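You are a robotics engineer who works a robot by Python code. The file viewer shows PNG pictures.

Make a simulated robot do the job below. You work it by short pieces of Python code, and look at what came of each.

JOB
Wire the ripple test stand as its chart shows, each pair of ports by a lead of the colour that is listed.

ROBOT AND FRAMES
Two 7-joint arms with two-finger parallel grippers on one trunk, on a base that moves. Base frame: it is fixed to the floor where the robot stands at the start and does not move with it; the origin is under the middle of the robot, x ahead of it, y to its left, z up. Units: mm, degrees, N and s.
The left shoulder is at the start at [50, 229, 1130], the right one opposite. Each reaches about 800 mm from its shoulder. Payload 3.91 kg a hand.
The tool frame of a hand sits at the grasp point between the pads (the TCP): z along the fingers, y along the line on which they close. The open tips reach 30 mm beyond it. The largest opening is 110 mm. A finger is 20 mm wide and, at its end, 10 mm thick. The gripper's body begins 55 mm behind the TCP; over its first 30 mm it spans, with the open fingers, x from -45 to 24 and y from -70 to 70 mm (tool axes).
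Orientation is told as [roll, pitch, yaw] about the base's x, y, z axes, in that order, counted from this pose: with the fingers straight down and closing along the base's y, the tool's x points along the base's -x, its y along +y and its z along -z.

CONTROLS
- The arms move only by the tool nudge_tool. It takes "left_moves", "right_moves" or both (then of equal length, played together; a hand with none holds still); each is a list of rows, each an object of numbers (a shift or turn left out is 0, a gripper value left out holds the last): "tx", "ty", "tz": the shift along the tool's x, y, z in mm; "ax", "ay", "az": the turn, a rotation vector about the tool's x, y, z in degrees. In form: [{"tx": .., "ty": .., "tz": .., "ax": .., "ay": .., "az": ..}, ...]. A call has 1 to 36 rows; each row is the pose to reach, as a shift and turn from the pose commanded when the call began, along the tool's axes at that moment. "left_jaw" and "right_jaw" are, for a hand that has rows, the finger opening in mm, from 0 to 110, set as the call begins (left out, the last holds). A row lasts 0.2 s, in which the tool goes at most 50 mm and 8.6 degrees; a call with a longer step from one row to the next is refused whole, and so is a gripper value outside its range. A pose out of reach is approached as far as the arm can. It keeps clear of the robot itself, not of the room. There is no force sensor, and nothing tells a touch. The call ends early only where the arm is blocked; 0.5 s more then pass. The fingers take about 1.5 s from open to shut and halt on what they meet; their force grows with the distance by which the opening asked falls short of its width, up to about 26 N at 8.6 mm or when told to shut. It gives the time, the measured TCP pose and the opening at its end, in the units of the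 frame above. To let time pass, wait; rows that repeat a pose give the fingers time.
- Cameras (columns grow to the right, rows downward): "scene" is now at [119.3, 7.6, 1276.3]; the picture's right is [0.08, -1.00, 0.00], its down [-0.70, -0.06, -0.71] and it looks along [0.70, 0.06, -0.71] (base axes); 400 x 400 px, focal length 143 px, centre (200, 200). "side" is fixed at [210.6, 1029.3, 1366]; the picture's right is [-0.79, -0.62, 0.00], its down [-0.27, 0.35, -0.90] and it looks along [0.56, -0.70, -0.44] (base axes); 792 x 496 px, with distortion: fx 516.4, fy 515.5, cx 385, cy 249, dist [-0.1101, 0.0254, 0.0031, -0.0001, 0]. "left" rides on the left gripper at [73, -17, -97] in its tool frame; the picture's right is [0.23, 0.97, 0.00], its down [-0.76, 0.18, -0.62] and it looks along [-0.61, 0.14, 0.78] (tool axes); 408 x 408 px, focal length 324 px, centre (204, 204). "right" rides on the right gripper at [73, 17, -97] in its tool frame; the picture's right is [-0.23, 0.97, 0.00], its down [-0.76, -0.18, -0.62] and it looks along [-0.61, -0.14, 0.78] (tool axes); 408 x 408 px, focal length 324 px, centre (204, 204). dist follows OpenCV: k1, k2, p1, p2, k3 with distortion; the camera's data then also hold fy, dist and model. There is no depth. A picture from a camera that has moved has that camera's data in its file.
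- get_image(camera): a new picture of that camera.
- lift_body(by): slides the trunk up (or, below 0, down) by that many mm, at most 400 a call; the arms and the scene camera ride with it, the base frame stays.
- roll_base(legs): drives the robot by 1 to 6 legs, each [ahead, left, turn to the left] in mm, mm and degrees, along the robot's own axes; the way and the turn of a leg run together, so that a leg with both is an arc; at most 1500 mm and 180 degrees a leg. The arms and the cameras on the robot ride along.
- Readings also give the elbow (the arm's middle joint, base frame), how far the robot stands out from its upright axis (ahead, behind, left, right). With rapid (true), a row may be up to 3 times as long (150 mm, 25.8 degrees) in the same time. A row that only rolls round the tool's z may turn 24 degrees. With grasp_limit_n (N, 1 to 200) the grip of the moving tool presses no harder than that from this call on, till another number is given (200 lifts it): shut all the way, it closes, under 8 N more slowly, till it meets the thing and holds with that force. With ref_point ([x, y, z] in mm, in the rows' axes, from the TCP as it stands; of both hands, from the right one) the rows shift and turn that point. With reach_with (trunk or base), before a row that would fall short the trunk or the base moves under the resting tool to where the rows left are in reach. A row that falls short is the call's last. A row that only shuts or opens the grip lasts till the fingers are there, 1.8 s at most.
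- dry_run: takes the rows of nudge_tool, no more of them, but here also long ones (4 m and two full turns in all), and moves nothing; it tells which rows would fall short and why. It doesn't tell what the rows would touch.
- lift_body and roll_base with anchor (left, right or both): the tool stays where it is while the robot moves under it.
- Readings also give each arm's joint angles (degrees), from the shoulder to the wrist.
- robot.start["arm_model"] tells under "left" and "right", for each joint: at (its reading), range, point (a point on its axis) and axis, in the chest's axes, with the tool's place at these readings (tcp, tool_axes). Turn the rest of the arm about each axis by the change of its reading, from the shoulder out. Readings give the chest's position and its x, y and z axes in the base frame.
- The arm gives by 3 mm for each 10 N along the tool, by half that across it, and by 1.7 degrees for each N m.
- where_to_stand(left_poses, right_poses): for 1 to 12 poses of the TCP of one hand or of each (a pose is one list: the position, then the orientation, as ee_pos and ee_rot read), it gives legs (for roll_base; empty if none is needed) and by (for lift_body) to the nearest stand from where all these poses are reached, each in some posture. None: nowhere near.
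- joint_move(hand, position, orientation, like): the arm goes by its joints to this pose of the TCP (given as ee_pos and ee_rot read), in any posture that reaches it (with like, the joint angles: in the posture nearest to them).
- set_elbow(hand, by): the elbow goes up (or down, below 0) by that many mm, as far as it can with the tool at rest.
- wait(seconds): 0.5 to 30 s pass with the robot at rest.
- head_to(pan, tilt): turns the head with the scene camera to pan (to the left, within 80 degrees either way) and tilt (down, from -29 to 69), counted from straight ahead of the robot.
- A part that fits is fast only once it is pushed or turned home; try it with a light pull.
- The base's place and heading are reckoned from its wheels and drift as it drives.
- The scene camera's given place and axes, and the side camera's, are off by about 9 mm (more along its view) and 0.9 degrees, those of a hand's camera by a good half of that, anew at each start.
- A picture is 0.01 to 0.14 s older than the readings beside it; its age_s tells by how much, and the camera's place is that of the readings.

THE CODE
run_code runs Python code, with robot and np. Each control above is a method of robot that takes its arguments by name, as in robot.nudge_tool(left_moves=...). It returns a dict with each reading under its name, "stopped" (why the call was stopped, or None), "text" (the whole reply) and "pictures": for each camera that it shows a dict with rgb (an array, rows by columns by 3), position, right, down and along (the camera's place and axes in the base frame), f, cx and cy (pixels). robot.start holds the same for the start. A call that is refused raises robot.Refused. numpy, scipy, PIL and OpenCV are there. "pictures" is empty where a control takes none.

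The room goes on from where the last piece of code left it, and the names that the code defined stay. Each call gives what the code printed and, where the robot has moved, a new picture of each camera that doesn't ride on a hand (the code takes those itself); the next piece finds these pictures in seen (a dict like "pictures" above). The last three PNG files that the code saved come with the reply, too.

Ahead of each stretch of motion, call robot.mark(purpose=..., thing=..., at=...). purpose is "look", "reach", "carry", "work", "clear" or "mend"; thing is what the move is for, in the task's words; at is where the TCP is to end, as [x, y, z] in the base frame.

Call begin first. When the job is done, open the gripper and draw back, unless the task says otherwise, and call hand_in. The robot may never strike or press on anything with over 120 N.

Request:
begin()

```text
The code runs in /workdir/runs/start0.
t: 0.0
left_ee_pos: [423.3, 227.6, 1084.3]
left_ee_rot: [0.0, 0.0, 0.0]
left_width: 110.2
left_joint angles: [101.0, 50.6, -77.1, 105.6, -76.9, 108.4, -122.0]
left_elbow: [258.1, 457.1, 1173.0]
right_ee_pos: [323.4, -141.0, 1058.7]
right_ee_rot: [0.0, 0.0, 0.1]
right_width: 109.9
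right_joint angles: [84.8, 38.8, -58.2, 126.4, -75.5, 115.2, -90.3]
right_elbow: [302.2, -409.1, 1118.2]
trunk travel left (down, up): [-350.0, 153.0]
robot x, y, heading: [2.2, 0.8, -0.2]
stands out: [471.0, 295.0, 523.0, 480.0]
chest position: [-0.4, 0.2, 1128.9]
chest axes: [[1.0, 0.0, 0.0], [0.0, 1.0, 0.0], [0.0, 0.0, 1.0]]
head pan, tilt: [4.8, 45.0]
at 0 s; pictures: scene, side
```

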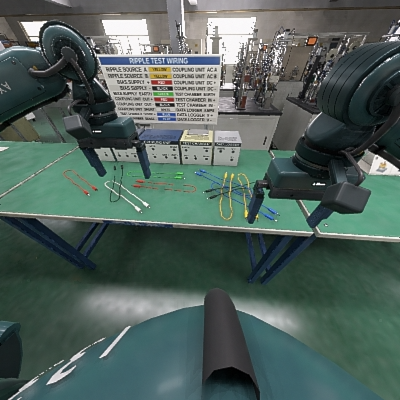

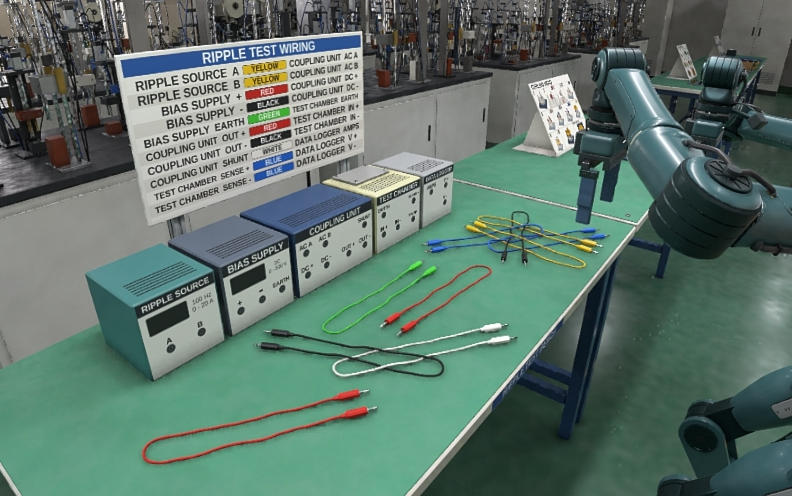

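```python
import cv2, os, json
from PIL import Image
print(robot.start.keys())
print({k:v for k,v in robot.start.items() if k not in('pictures','text')})
for c,p in robot.start['pictures'].items():
    print(c,{k:(v if k!='rgb' else v.shape) for k,v in p.items()})
def save(img,name,scale=1,box=None):
    im=Image.fromarray(img)
    if box: im=im.crop(box)
    im=im.resize((int(im.width*scale),int(im.height*scale)),Image.LANCZOS)
    im.save(name)
S=robot.get_image(camera='side')['pictures']['side']
L=robot.get_image(camera='left')['pictures']['left']
R=robot.get_image(camera='right')['pictures']['right']
save(S['rgb'],'a.png',4,(100,20,480,260))
save(np.hstack([L['rgb'],R['rgb']]),'b.png',2)
save(S['rgb'],'c.png',3,(220,140,660,440))
print(os.getcwd())
```

```text
dict_keys(['stopped', 'text', 't', 'left_ee_pos', 'left_ee_rot', 'left_width', 'left_joint angles', 'left_elbow', 'right_ee_pos', 'right_ee_rot', 'right_width', 'right_joint angles', 'right_elbow', 'trunk travel left (down, up)', 'robot x, y, heading', 'stands out', 'chest position', 'chest axes', 'head pan, tilt', 'pictures', 'arm_model'])
{'stopped': None, 't': 0.0, 'left_ee_pos': [423.3, 227.6, 1084.3], 'left_ee_rot': [0.0, 0.0, 0.0], 'left_width': 110.2, 'left_joint angles': [101.0, 50.6, -77.1, 105.6, -76.9, 108.4, -122.0], 'left_elbow': [258.1, 457.1, 1173.0], 'right_ee_pos': [323.4, -141.0, 1058.7], 'right_ee_rot': [0.0, 0.0, 0.1], 'right_width': 109.9, 'right_joint angles': [84.8, 38.8, -58.2, 126.4, -75.5, 115.2, -90.3], 'right_elbow': [302.2, -409.1, 1118.2], 'trunk travel left (down, up)': [-350.0, 153.0], 'robot x, y, heading': [2.2, 0.8, -0.2], 'stands out': [471.0, 295.0, 523.0, 480.0], 'chest position': [-0.4, 0.2, 1128.9], 'chest axes': [[1.0, 0.0, 0.0], [0.0, 1.0, 0.0], [0.0, 0.0, 1.0]], 'head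 pan, tilt': [4.8, 45.0], 'arm_model': {'left': {'at': [101.04, 50.6, -77.14, 105.59, -76.92, 108.44, -122.03], 'range': [[-66.0, 170.0], [-23.0, 147.0], [-147.0, 147.0], [2.0, 144.0], [-164.0, 164.0], [-115.0, 115.0], [-172.0, 172.0]], 'point': [[50.0, 164.6, 0.0], [50.0, 229.0, 0.0], [107.9, 300.9, 11.3], [257.1, 456.2, 44.9], [321.2, 390.6, 79.6], [423.9, 226.6, 144.2], [423.9, 226.6, 89.2]], 'axis': [[0.0, -1.0, 0.0], [-0.1915, 0.0, 0.9815], [-0.623, -0.7727, -0.1215], [0.3555, -0.1413, -0.9239], [-0.5037, 0.8037, -0.3167], [0.8474, 0.531, -0.0001], [-0.0001, 0.0003, 1.0]], 'slides': [False, False, False, False, False, False, False], 'tcp': [424.0, 226.5, -45.8], 'tool_axes': [[-1.0, -0.0008, -0.0001], [-0.0008, 1.0, -0.0003], [0.0001, -0.0003, -1.0]]}, 'right': {'at': [84.79, 38.83, -58.2, 126.4, -75.53, 115.16, -90.3], 'range': [[-66.0, 170.0], [-23.0, 147.0], [-147.0, 147.0], [2.0, 144.0], [-164.0, 164.0], [-115.0, 115.0], [-172.0, 172.0]], 'point': [[50.0, -164.6, 0.0], [50.0, -229.0, 0.0], [122.1, -287.3, -6.6], [302.1, -410.1, -12.4], [321.9, -325.5, 33.0], [323.0, -140.9, 119.8], [323.0, -140.9, 64.8]], 'axis': [[0.0, -1.0, 0.0], [-0.0907, 0.0, -0.9959], [0.7758, -0.627, -0.0707], [-0.252, -0.4105, 0.8763], [0.0053, 0.905, 0.4255], [-1.0, 0.0058, 0.0003], [-0.0003, 0.0003, -1.0]], 'slides': [False, False, False, False, False, False, False], 'tcp': [323.0, -140.8, -70.2], 'tool_axes': [[-1.0, 0.0005, 0.0003], [0.0005, 1.0, 0.0003], [-0.0003, 0.0003, -1.0]]}}}
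scene {'position': array([ 119.3,    7.6, 1276.3]), 'right': array([ 0.0839, -0.9965,  0.    ]), 'down': array([-0.7043, -0.0593, -0.7074]), 'along': array([ 0.7049,  0.0593, -0.7068]), 'f': 142.9, 'cx': 200.0, 'cy': 200.0, 'age_s': 0.026, 'rgb': (400, 400, 3)}
right {'position': array([ 249.5, -124.4, 1156.5]), 'right': array([2.270e-01, 9.739e-01, 3.000e-04]), 'down': array([ 0.7615, -0.1777,  0.6234]), 'along': array([ 0.6072, -0.1413, -0.7819]), 'f': 324.4, 'cx': 204.0, 'cy': 204.0, 'age_s': 0.027, 'rgb': (408, 408, 3)}
left {'position': array([ 351.5,  209.5, 1181.6]), 'right': array([-0.2282,  0.9737, -0.    ]), 'down': array([0.7618, 0.1785, 0.6228]), 'along': array([ 0.6064,  0.1421, -0.7824]), 'f': 324.4, 'cx': 204.0, 'cy': 204.0, 'age_s': 0.042, 'rgb': (408, 408, 3)}
side {'position': array([ 210.6, 1029.3, 1366. ]), 'right': array([-0.785 , -0.6195,  0.    ]), 'down': array([-0.2747,  0.3481, -0.8963]), 'along': array([ 0.5553, -0.7036, -0.4434]), 'f': 516.4, 'cx': 385.0, 'cy': 249.0, 'fy': 515.5, 'dist': array([-1.101e-01,  2.540e-02,  3.100e-03, -1.000e-04,  0.000e+00]), 'model': 'radial', 'age_s': 0.093, 'rgb': (496, 792, 3)}
/workdir/runs/start0
at 0 s; pictures: a.png, b.png, c.png
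```

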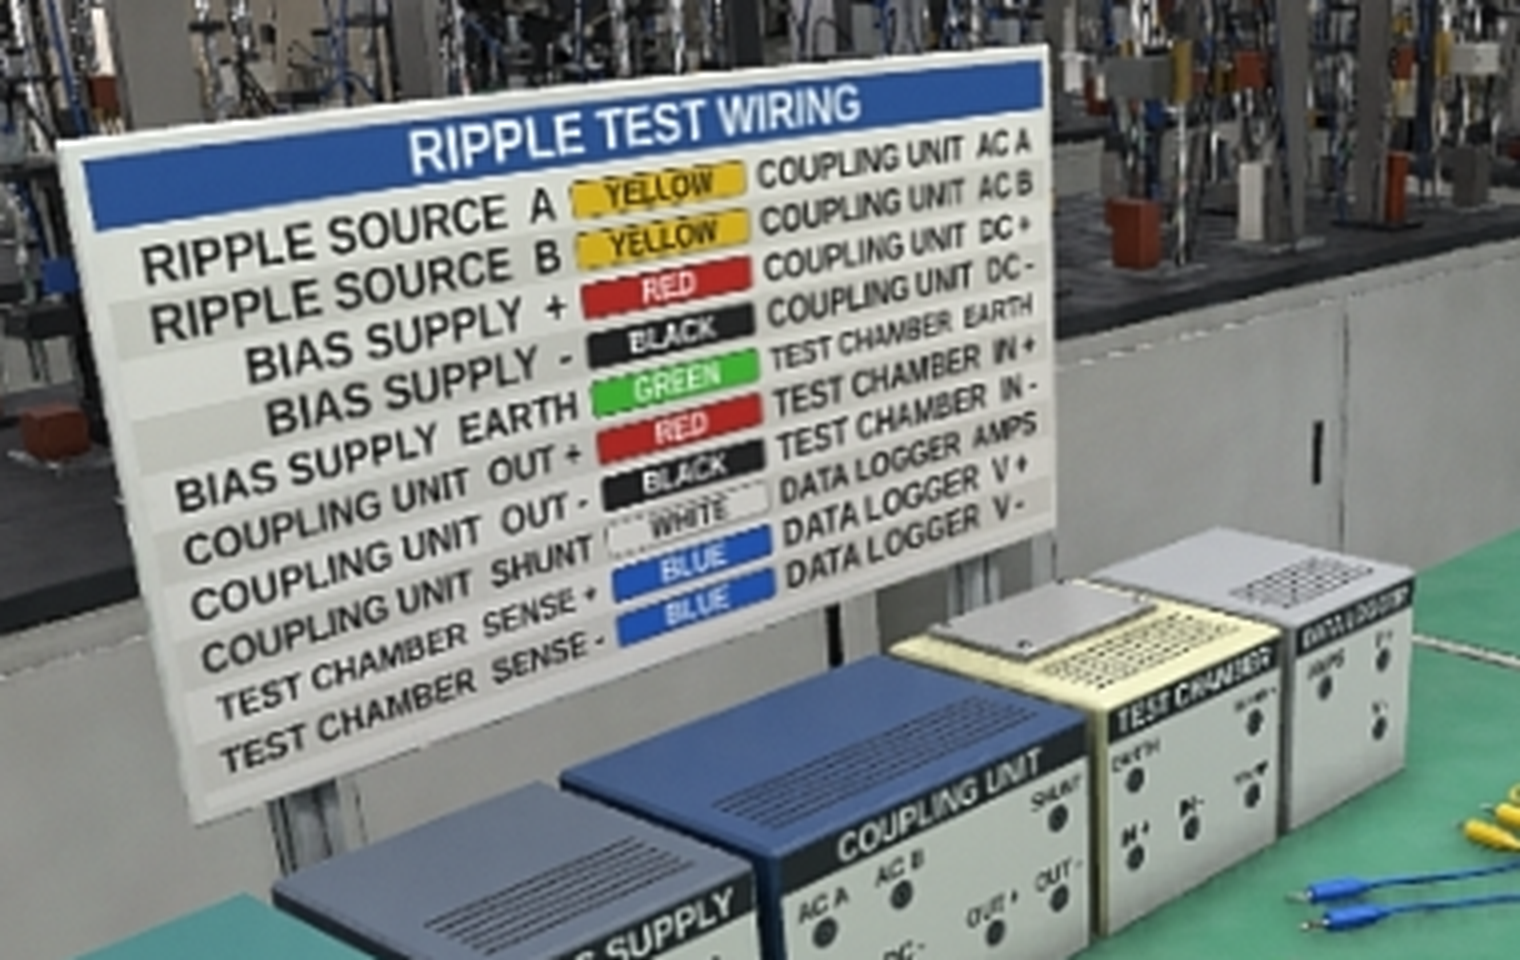

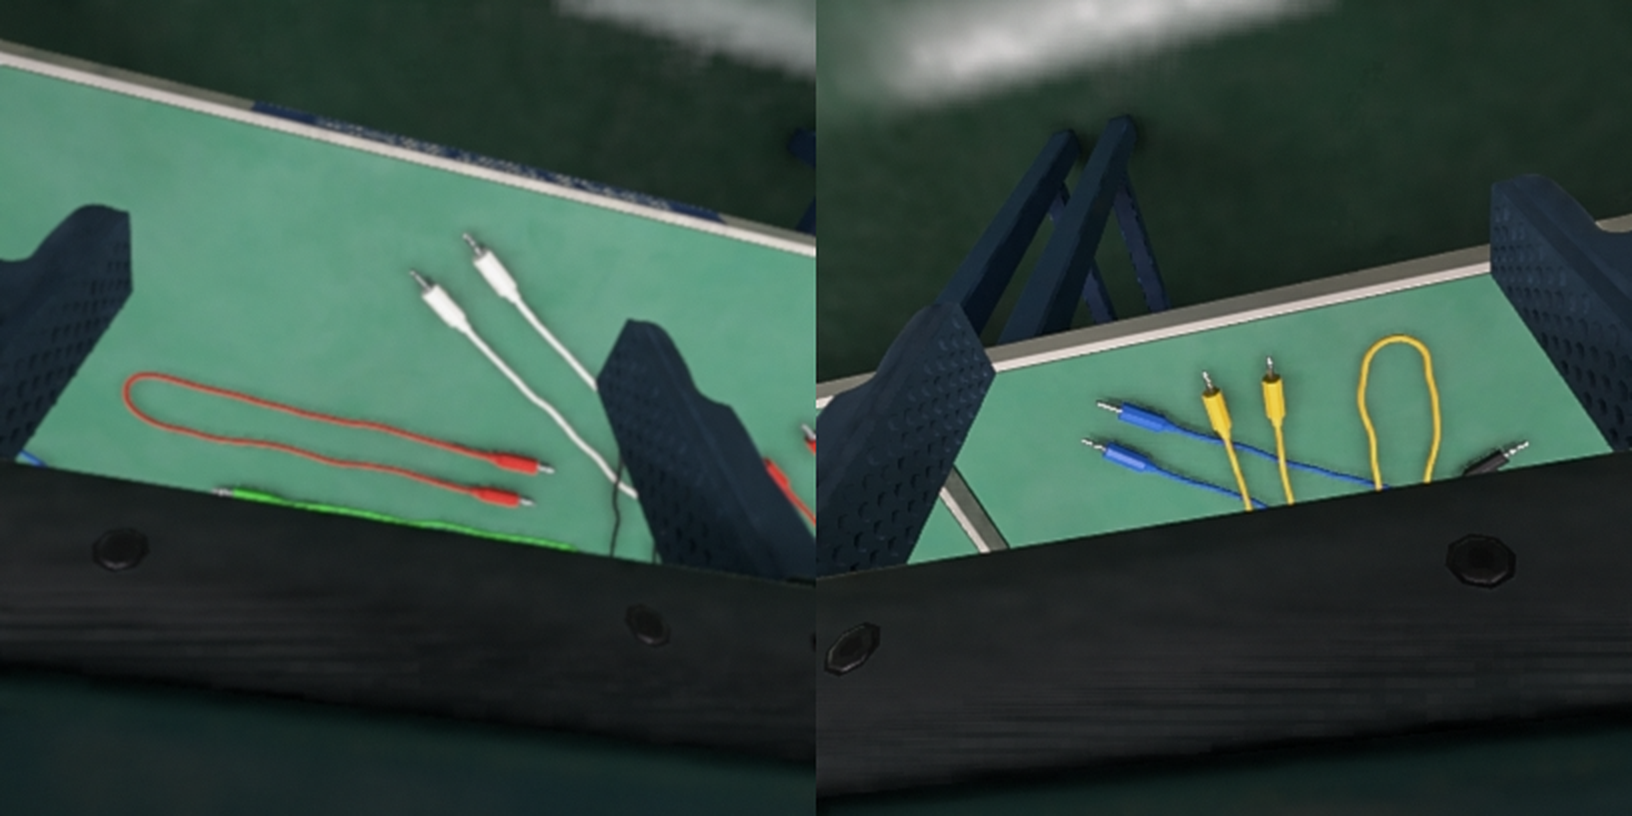

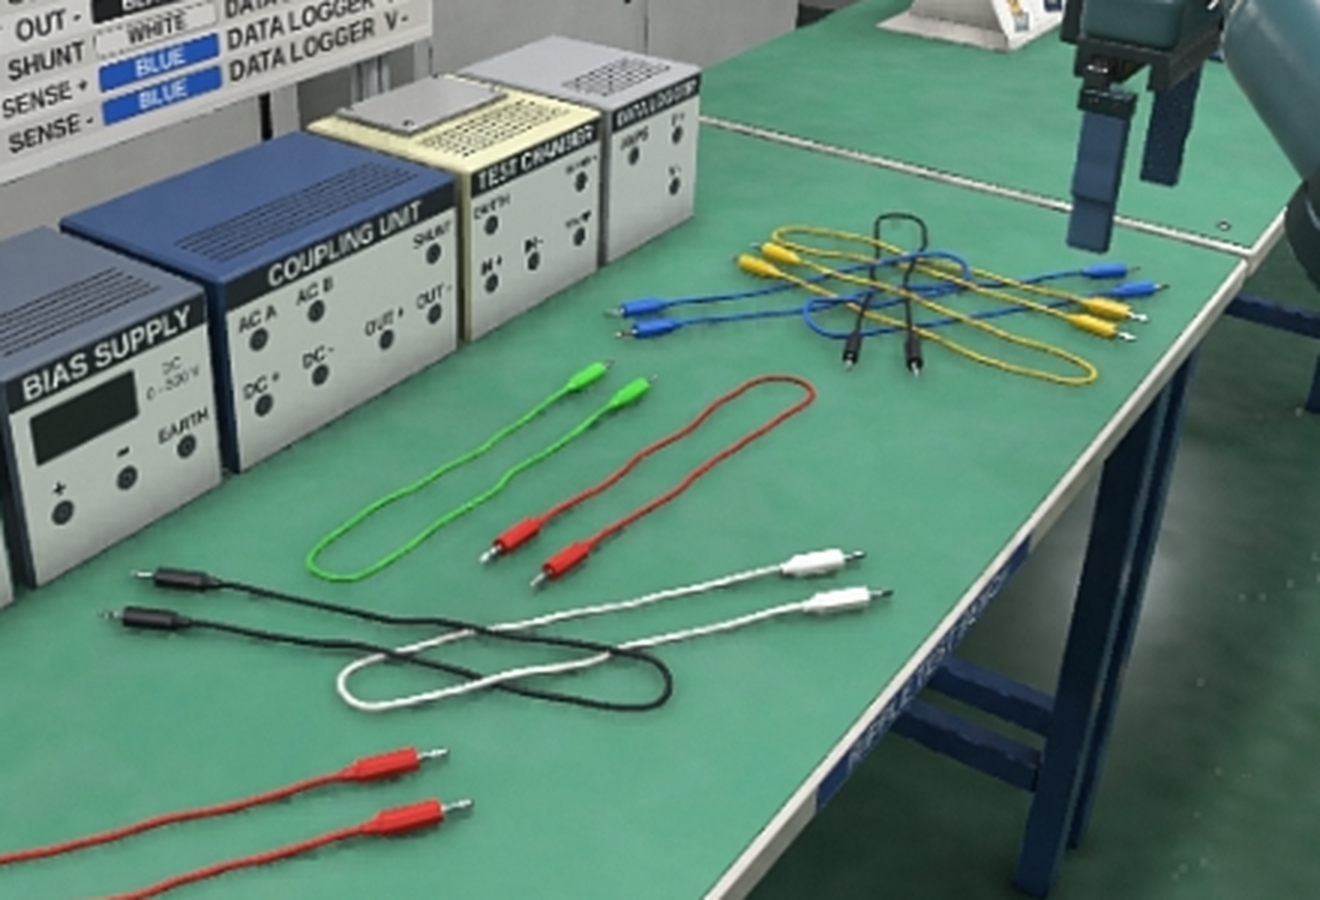

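```python
from scipy.spatial.transform import Rotation as Rot
from scipy.optimize import least_squares
np.set_printoptions(precision=2,suppress=True,linewidth=160)
def camK(p):
    K=np.array([[p['f'],0,p['cx']],[0,p.get('fy',p['f']),p['cy']],[0,0,1.]])
    d=np.array(p['dist'],float) if 'dist' in p else np.zeros(5)
    return K,d
def camR(p):
    M=np.array([p['right'],p['down'],p['along']],float)
    u,s,vt=np.linalg.svd(M); return u@vt
def ray(p,uv):
    K,d=camK(p)
    n=cv2.undistortPointsIter(np.array([[uv]],float),K,d,None,None,(3,50,1e-9))[0,0]
    v=camR(p).T@np.array([n[0],n[1],1]); return np.array(p['position'],float),v/np.linalg.norm(v)
def proj(p,X):
    K,d=camK(p); X=np.atleast_2d(np.array(X,float))
    Xc=(X-p['position'])@camR(p).T
    r=cv2.projectPoints(Xc,np.zeros(3),np.zeros(3),K,d)[0][:,0]
    return r if len(r)>1 else r[0]
def onz(p,uv,z):
    o,v=ray(p,uv); return o+v*(z-o[2])/v[2]
def tri(obs):
    A=np.zeros((3,3));b=np.zeros(3)
    for p,uv in obs:
        o,v=ray(p,uv);M=np.eye(3)-np.outer(v,v);A+=M;b+=M@o
    X=np.linalg.solve(A,b)
    return X,[np.round(proj(p,X)-uv,1) for p,uv in obs]
def avg(cam,n=8):
    ps=[robot.get_image(camera=cam)['pictures'][cam] for i in range(n)]
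    p=dict(ps[-1]); p['rgb']=np.mean([q['rgb'].astype(float) for q in ps],0).round().astype(np.uint8); return p
from PIL import ImageDraw
def zoom(p,name,box=None,scale=4,grid=10,pts=None,gamma=1):
    img=p['rgb'] if isinstance(p,dict) else p
    if gamma!=1: img=(255*(img/255.)**gamma).astype(np.uint8)
    if box is None: box=(0,0,img.shape[1],img.shape[0])
    box=tuple(int(b) for b in box)
    im=Image.fromarray(img).crop(box); im=im.resize((im.width*scale,im.height*scale),Image.BICUBIC)
    d=ImageDraw.Draw(im)
    # pixel centre convention: pixel i covers [i,i+1); coordinates are continuous
    if grid:
        for x in range((box[0]//grid+1)*grid,box[2],grid):
            X=(x-box[0])*scale; d.line([X,0,X,6],fill=(255,255,0)); d.text((X+2,6),str(x),fill=(255,255,0))
        for y in range((box[1]//grid+1)*grid,box[3],grid):
            Y=(y-box[1])*scale; d.line([0,Y,6,Y],fill=(255,255,0)); d.text((8,Y-5),str(y),fill=(255,255,0))
    if pts is not None:
        for q in np.atleast_2d(pts):
            X=(q[0]-box[0])*scale;Y=(q[1]-box[1])*scale
            d.line([X-5,Y,X+5,Y],fill=(255,0,255)); d.line([X,Y-5,X,Y+5],fill=(255,0,255))
    if name: im.save(name)
    return im
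S0=avg('side');C0=avg('scene');L0=avg('left');R0=avg('right')
print(np.abs(S0['rgb'].astype(int)-S['rgb']).mean())
zoom(C0,'a.png',(50,110,300,240),6)
zoom(C0,'b.png',(85,45,245,175),8)
zoom(S0,'c.png',(400,180,640,290),6)
```

```text
0.6062107974910395
at 0 s; pictures: a.png, b.png, c.png
```

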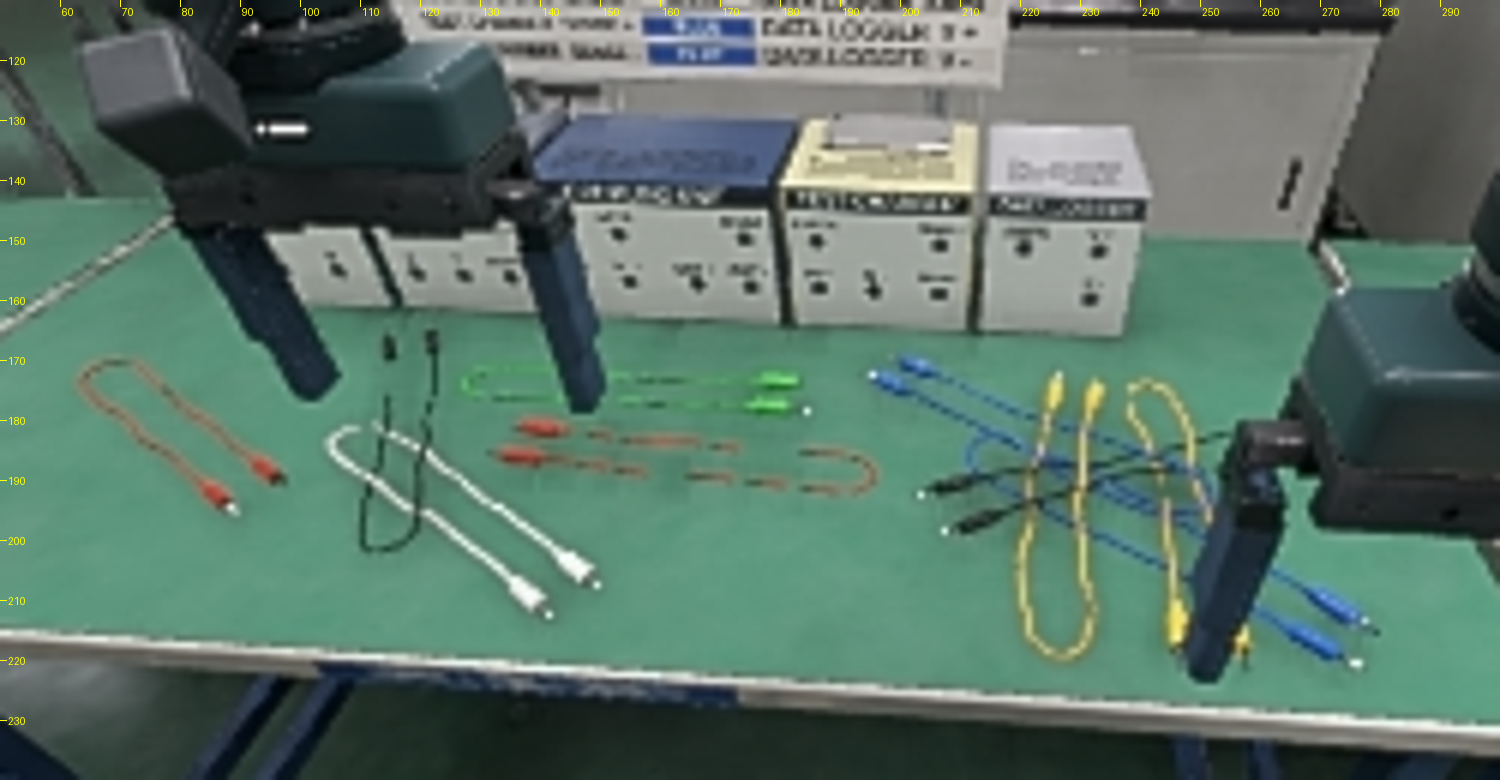

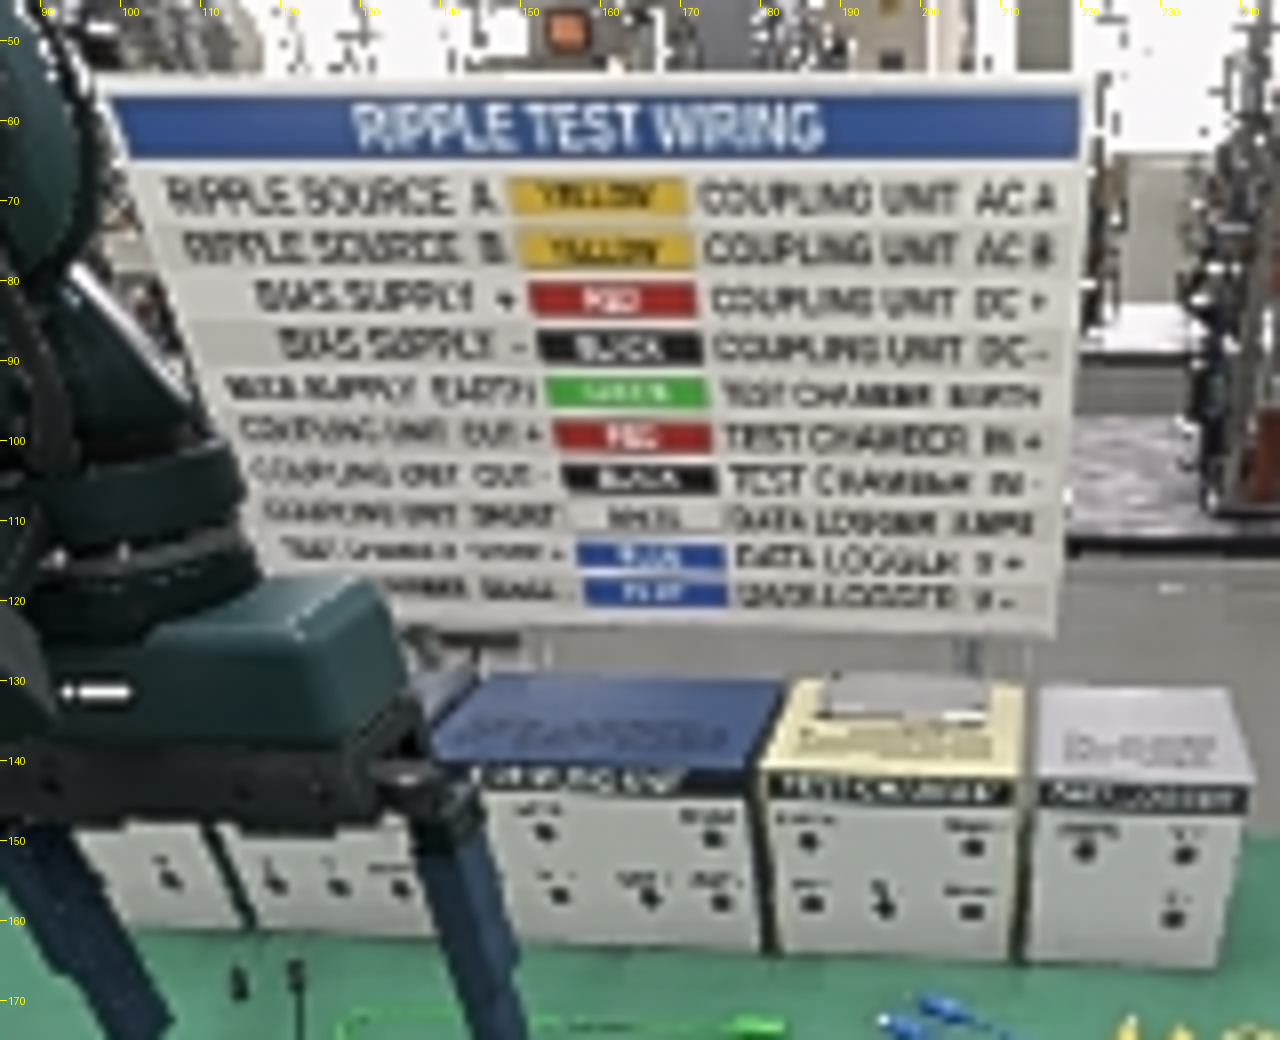

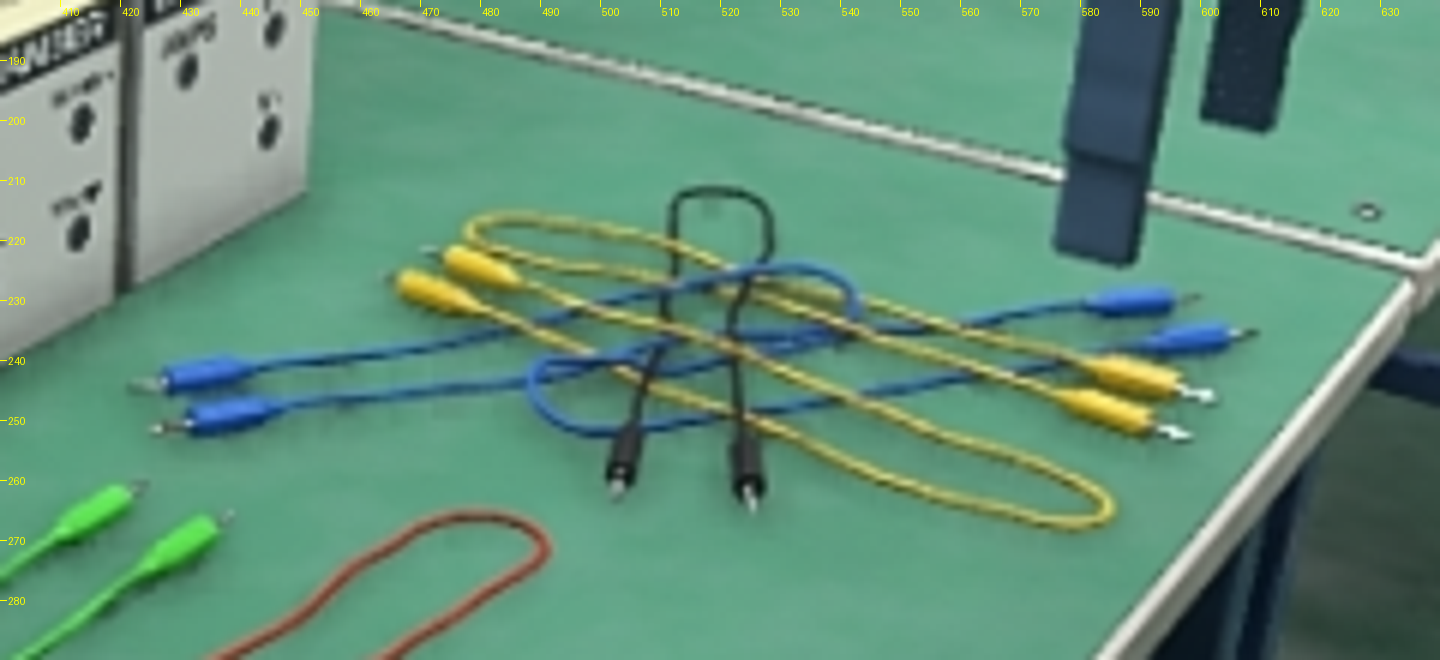

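```python
zoom(S0,'a.png',(130,160,470,390),4)
zoom(S0,'b.png',(230,240,540,440),5)
im1=zoom(L0,None,(180,100,400,290),4);im2=zoom(R0,None,(110,150,370,270),4)
W=Image.new('RGB',(1040,760+480));W.paste(im1,(0,0));W.paste(im2,(0,760));W.save('c.png')
```

```text
at 0 s; pictures: a.png, b.png, c.png
```

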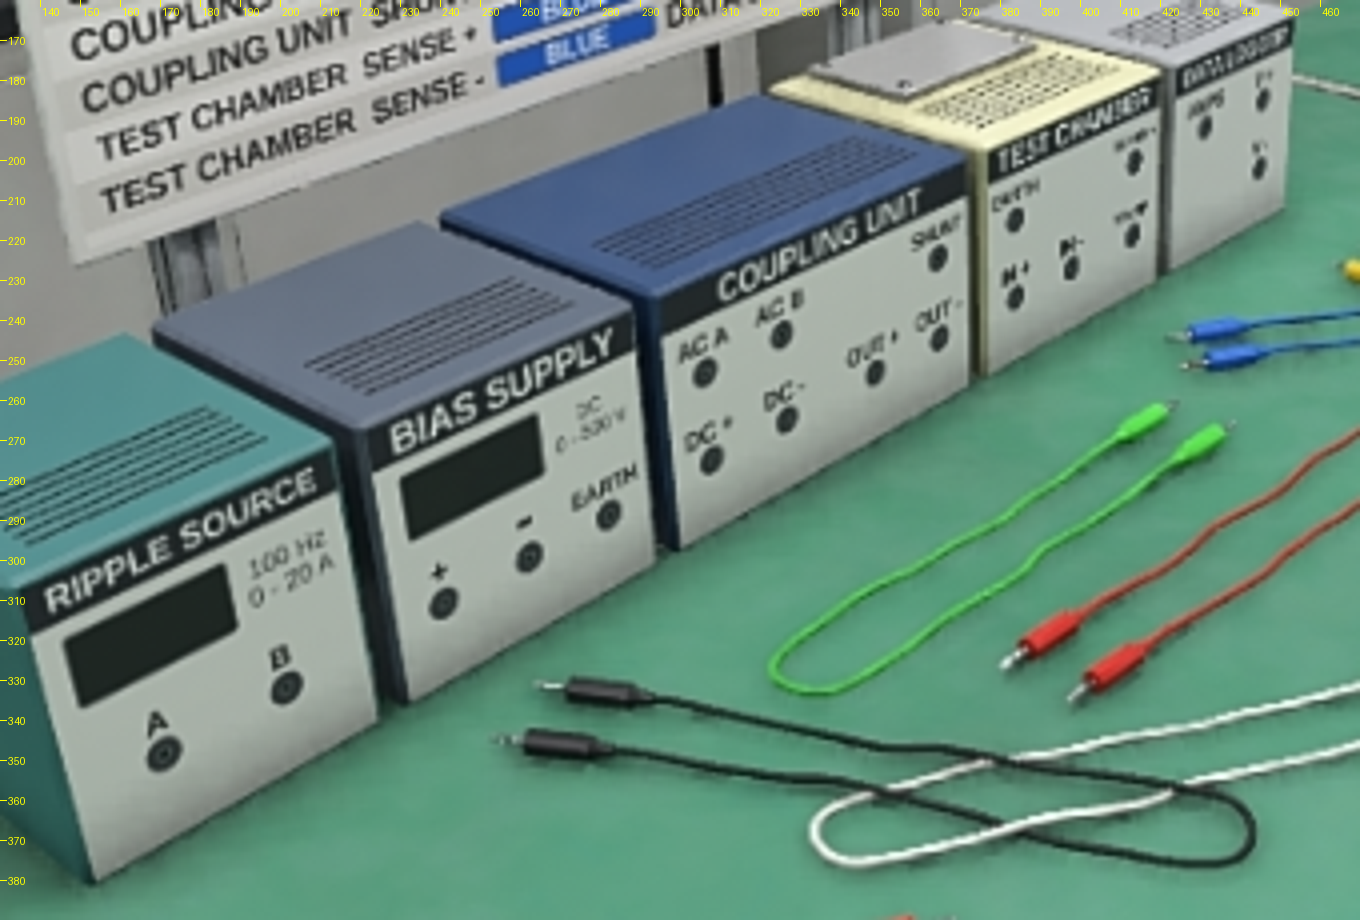

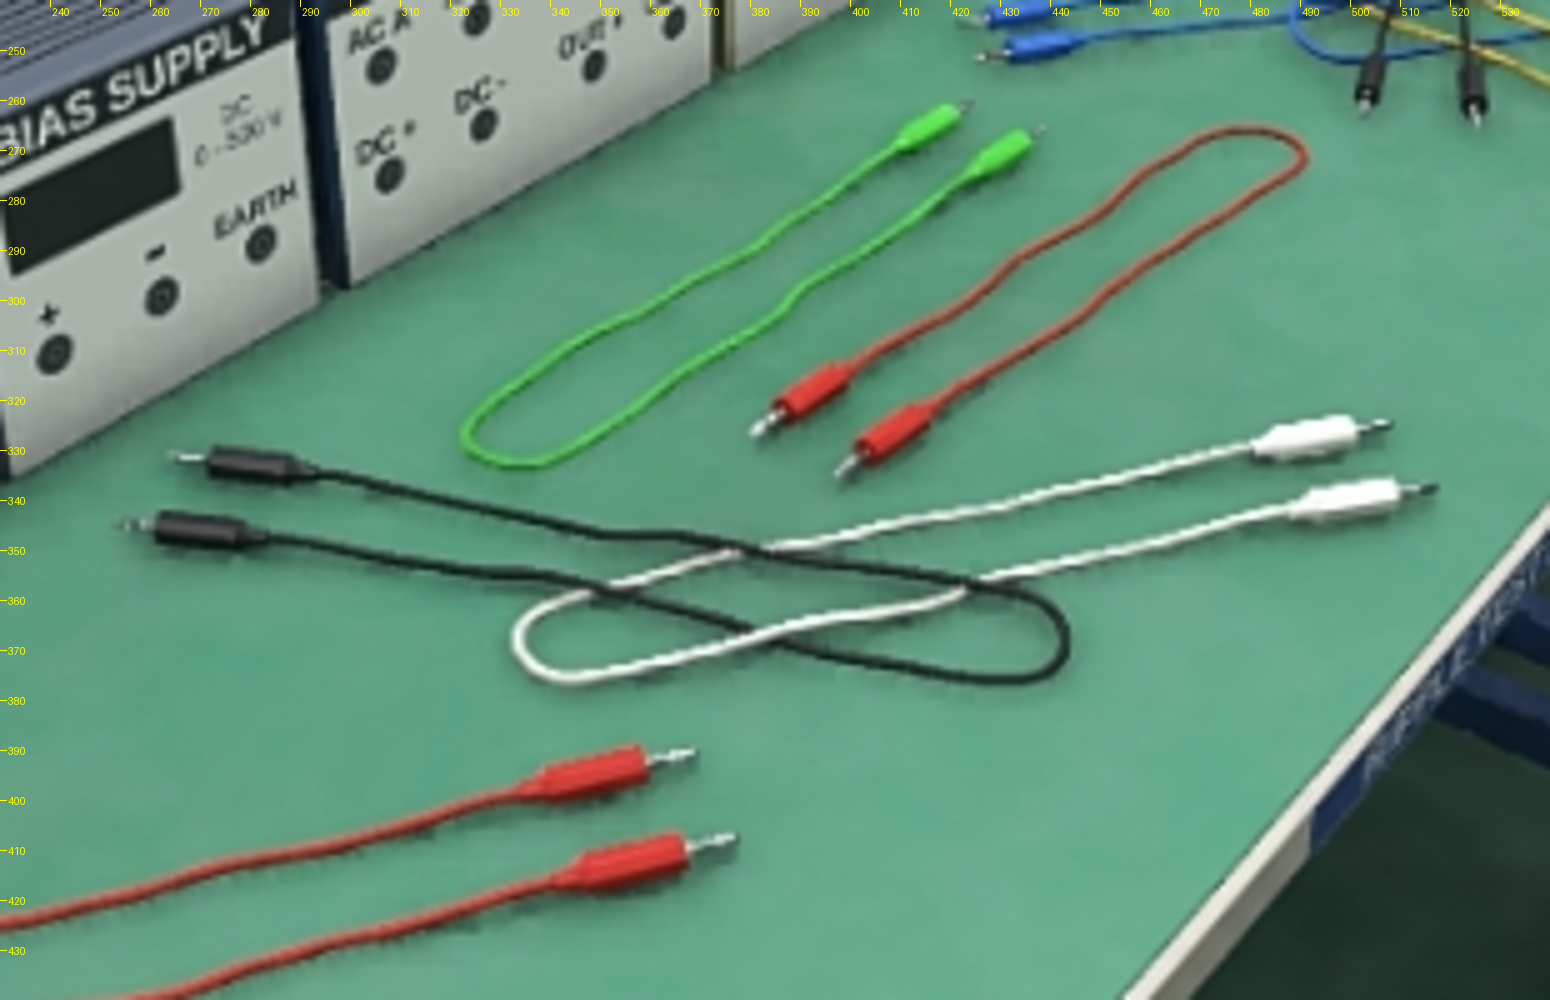

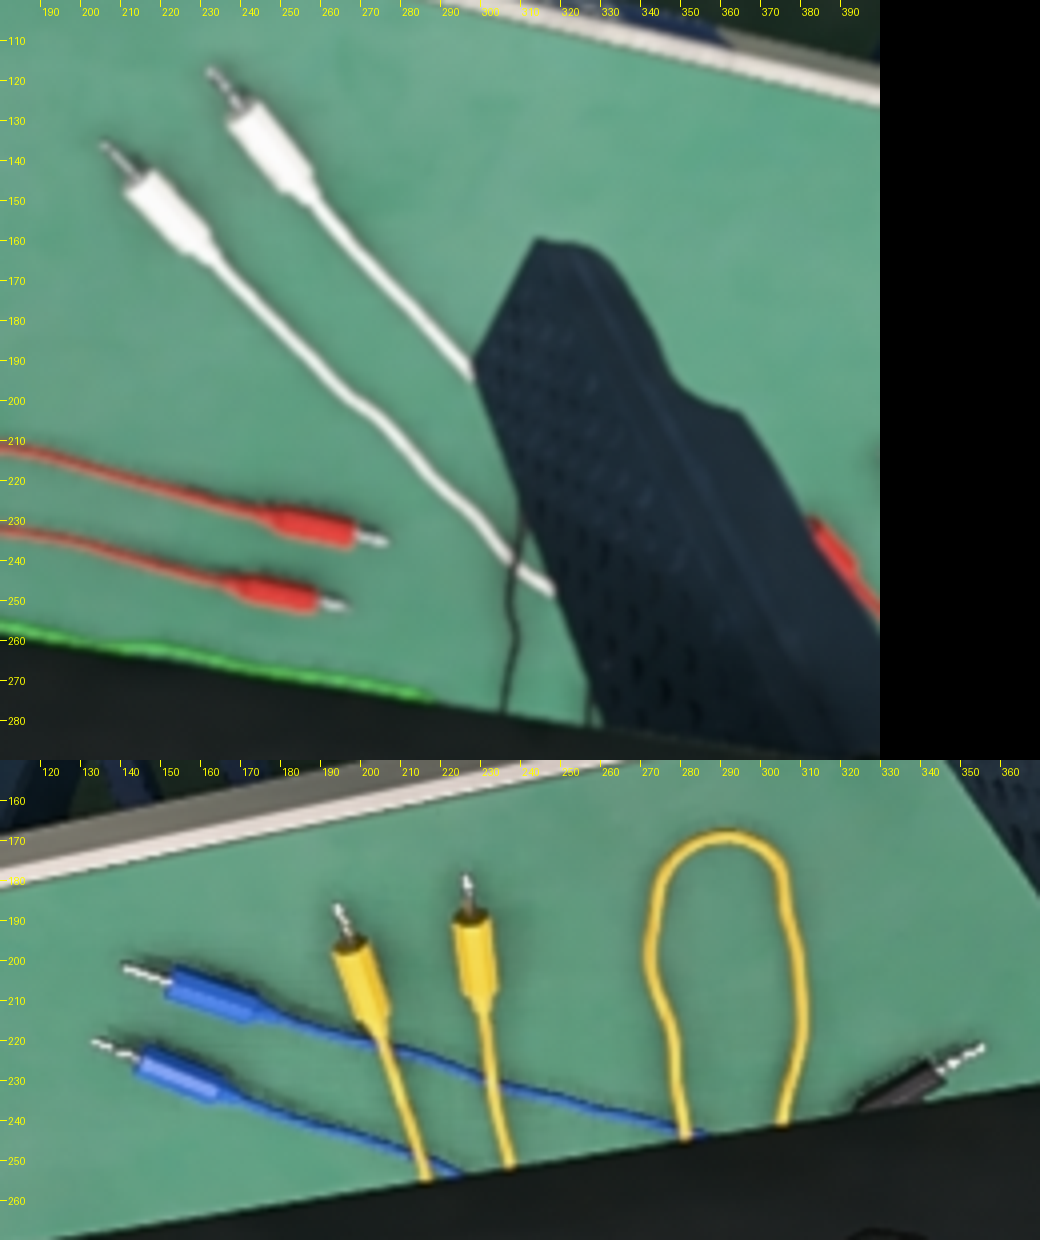

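```python
sidepx=dict(RA=(170.75,348.25),RB=(201.5,332),BP=(240.75,310.75),BM=(262,299.25),BE=(282,288.75),ACA=(306.25,253),ACB=(325.25,243.5),DCP=(307.75,274.75),DCM=(326.75,265),OP=(348.75,253),OM=(364.75,244.25),SH=(364.25,224.5),TE=(383.75,214.75),IP=(383.75,234.25),IM=(397.75,226.75),SP=(413.5,200.5),SM=(413,218.75),AM=(431,191.75),VP=(445.5,184.75),VM=(444.75,202))
scenepx=dict(RB=(106.1,154.75),BP=(119.6,155.5),BM=(127.4,155.75),BE=(135.1,156),ACB=(153.1,148.9),DCM=(155,156.9),OP=(166.25,157.25),OM=(175.1,157.75),SH=(174.1,149.75),TE=(186.1,150),IP=(186.5,157.9),IM=(195.5,158.4),SP=(206.6,150.9),SM=(206.5,158.9),AM=(220.5,151.25),VP=(233,151.75),VM=(231.6,159.6))
for k in scenepx: print(k,*tri([(S0,sidepx[k]),(C0,scenepx[k])]))
tips={'w1':[(S0,(508.4,325)),(L0,(205.25,136)),(C0,(149.6,207.2))],'w2':[(S0,(517.6,337.6)),(L0,(232,117)),(C0,(141.6,212.3))],
'r1':[(S0,(380.4,327)),(L0,(267.25,251.75))],'r2':[(S0,(397.4,335)),(L0,(277,235.5))],
'b1':[(S0,(600,229.3)),(R0,(133,220.5)),(C0,(279.8,215.2))],'b2':[(S0,(609.5,235.3)),(R0,(140.5,201.5)),(C0,(276.6,220.6))],
'y1':[(S0,(602.5,246)),(R0,(193.75,185.75))],'y2':[(S0,(598.3,252.5)),(R0,(226.5,178.5))],'k':[(S0,(525.3,265)),(R0,(356.25,221.75)),(C0,(207,198.5))]}
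for k,o in tips.items(): print(k,*tri(o))
```

```text
RB [900.15 660.94 848.91] [array([0.8, 2.2]), array([ 0. , -0.7])]
BP [902.24 575.19 847.22] [array([0.9, 2.4]), array([ 0. , -0.8])]
BM [902.55 524.98 847.5 ] [array([0.8, 2.2]), array([ 0. , -0.8])]
BE [902.01 475.34 847.98] [array([0.8, 2. ]), array([ 0. , -0.7])]
ACB [902.98 349.97 898.26] [array([0.6, 2. ]), array([ 0. , -0.8])]
DCM [902.17 349.69 847.69] [array([0.7, 2. ]), array([ 0.1, -0.7])]
OP [902.6  279.51 848.27] [array([0.7, 1.9]), array([ 0.1, -0.7])]
OM [902.46 224.66 848.29] [array([0.7, 2.1]), array([ 0.1, -0.9])]
SH [903.29 224.67 898.04] [array([0.6, 1.9]), array([ 0.1, -0.8])]
TE [903.62 153.99 898.91] [array([0.5, 1.7]), array([ 0.1, -0.7])]
IP [902.85 154.84 849.17] [array([0.5, 1.6]), array([ 0.1, -0.7])]
IM [902.28  99.99 849.3 ] [array([0.6, 1.8]), array([ 0.1, -0.8])]
SP [902.98  34.82 898.83] [array([0.5, 1.7]), array([ 0.1, -0.8])]
SM [903.57  33.74 848.33] [array([0.6, 1.7]), array([ 0.1, -0.8])]
AM [903.45 -44.67 899.59] [array([0.4, 1.5]), array([ 0.1, -0.8])]
VP [ 903.33 -115.44  899.68] [array([0.4, 1.5]), array([ 0.2, -0.8])]
VM [ 902.66 -115.04  850.26] [array([0.4, 1.3]), array([ 0.1, -0.7])]
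w1 [524.92 258.22 812.33] [array([-0.5, -0.7]), array([ 5.1, -4.1]), array([ 1.4, -0.9])]
w2 [494.25 283.28 811.04] [array([-0.6, -0.5]), array([ 4.9, -4.3]), array([ 1.4, -0.9])]
r1 [716.18 403.93 805.79] [array([-0.4, -0.7]), array([ 0.2, -0.9])]
r2 [675.46 405.39 806.84] [array([-0.6, -0.9]), array([ 0.2, -1.2])]
b1 [ 521.91 -290.55  814.67] [array([0.6, 0.9]), array([-0.2,  0.5]), array([ 0. , -0.6])]
b2 [ 490.71 -268.07  815.58] [array([0.4, 0.5]), array([-0.3,  0. ]), array([-0.1, -0.4])]
y1 [ 485.22 -192.61  814.63] [array([0.6, 0.7]), array([0.2, 1.6])]
y2 [ 482.63 -149.13  815.07] [array([0.4, 0.5]), array([0.1, 1.1])]
k [598.73  15.97 811.  ] [array([0.6, 0.7]), array([-0.8,  0.2]), array([-0.2, -0.4])]
at 0 s; pictures: none, as the robot has not moved
```

```python
def topview(p,z,xr=(400,950),yr=(-400,950),res=1.0,name=None,grid=50):
    xs=np.arange(xr[1],xr[0],-res);ys=np.arange(yr[1],yr[0],-res)
    X,Y=np.meshgrid(xs,ys,indexing='ij')
    P=np.stack([X.ravel(),Y.ravel(),np.full(X.size,z)],1)
    Xc=(P-p['position'])@camR(p).T
    K,d=camK(p);x=Xc[:,0]/Xc[:,2];y=Xc[:,1]/Xc[:,2];r2=x*x+y*y
    f=1+d[0]*r2+d[1]*r2*r2
    xd=x*f+2*d[2]*x*y+d[3]*(r2+2*x*x);yd=y*f+d[2]*(r2+2*y*y)+2*d[3]*x*y
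    u=K[0,0]*xd+K[0,2]-.5;v=K[1,1]*yd+K[1,2]-.5
    u[Xc[:,2]<=0]=-10
    img=cv2.remap(p['rgb'],u.reshape(X.shape).astype(np.float32),v.reshape(X.shape).astype(np.float32),cv2.INTER_CUBIC)
    im=Image.fromarray(img);d=ImageDraw.Draw(im)
    for x in range(int(xr[0]//grid+1)*grid,int(xr[1]),grid):
        r=(xr[1]-x)/res;d.line([0,r,8,r],fill=(255,255,0));d.text((10,r-5),str(x),fill=(255,255,0))
        for y in range(int(yr[0]//grid+1)*grid,int(yr[1]),grid):
            c=(yr[1]-y)/res;d.point([c,r],fill=(255,255,255))
    for y in range(int(yr[0]//grid+1)*grid,int(yr[1]),grid):
        c=(yr[1]-y)/res;d.line([c,0,c,8],fill=(255,255,0));d.text((c-8,10),str(y),fill=(255,255,0))
    if name: im.save(name)
    return im
topview(S0,808,name='a.png',res=0.85)
zoom(C0,'b.png',(0,150,400,400),4,grid=20)
zoom(S0,'c.png',(480,200,792,496),4,grid=20,gamma=0.7)
for n,uv in dict(tl=(139,307),tr=(452,163),bl=(153,380.5),br=(450.8,212)).items():
    o,v=ray(S0,uv);print(n,o+v*(903-o[0])/v[0])
```

```text
tl [903.   753.9  949.26]
tr [ 903.   -140.44  959.6 ]
bl [903.   762.07 811.39]
br [ 903.   -148.87  813.49]
at 0 s; pictures: a.png, b.png, c.png
```

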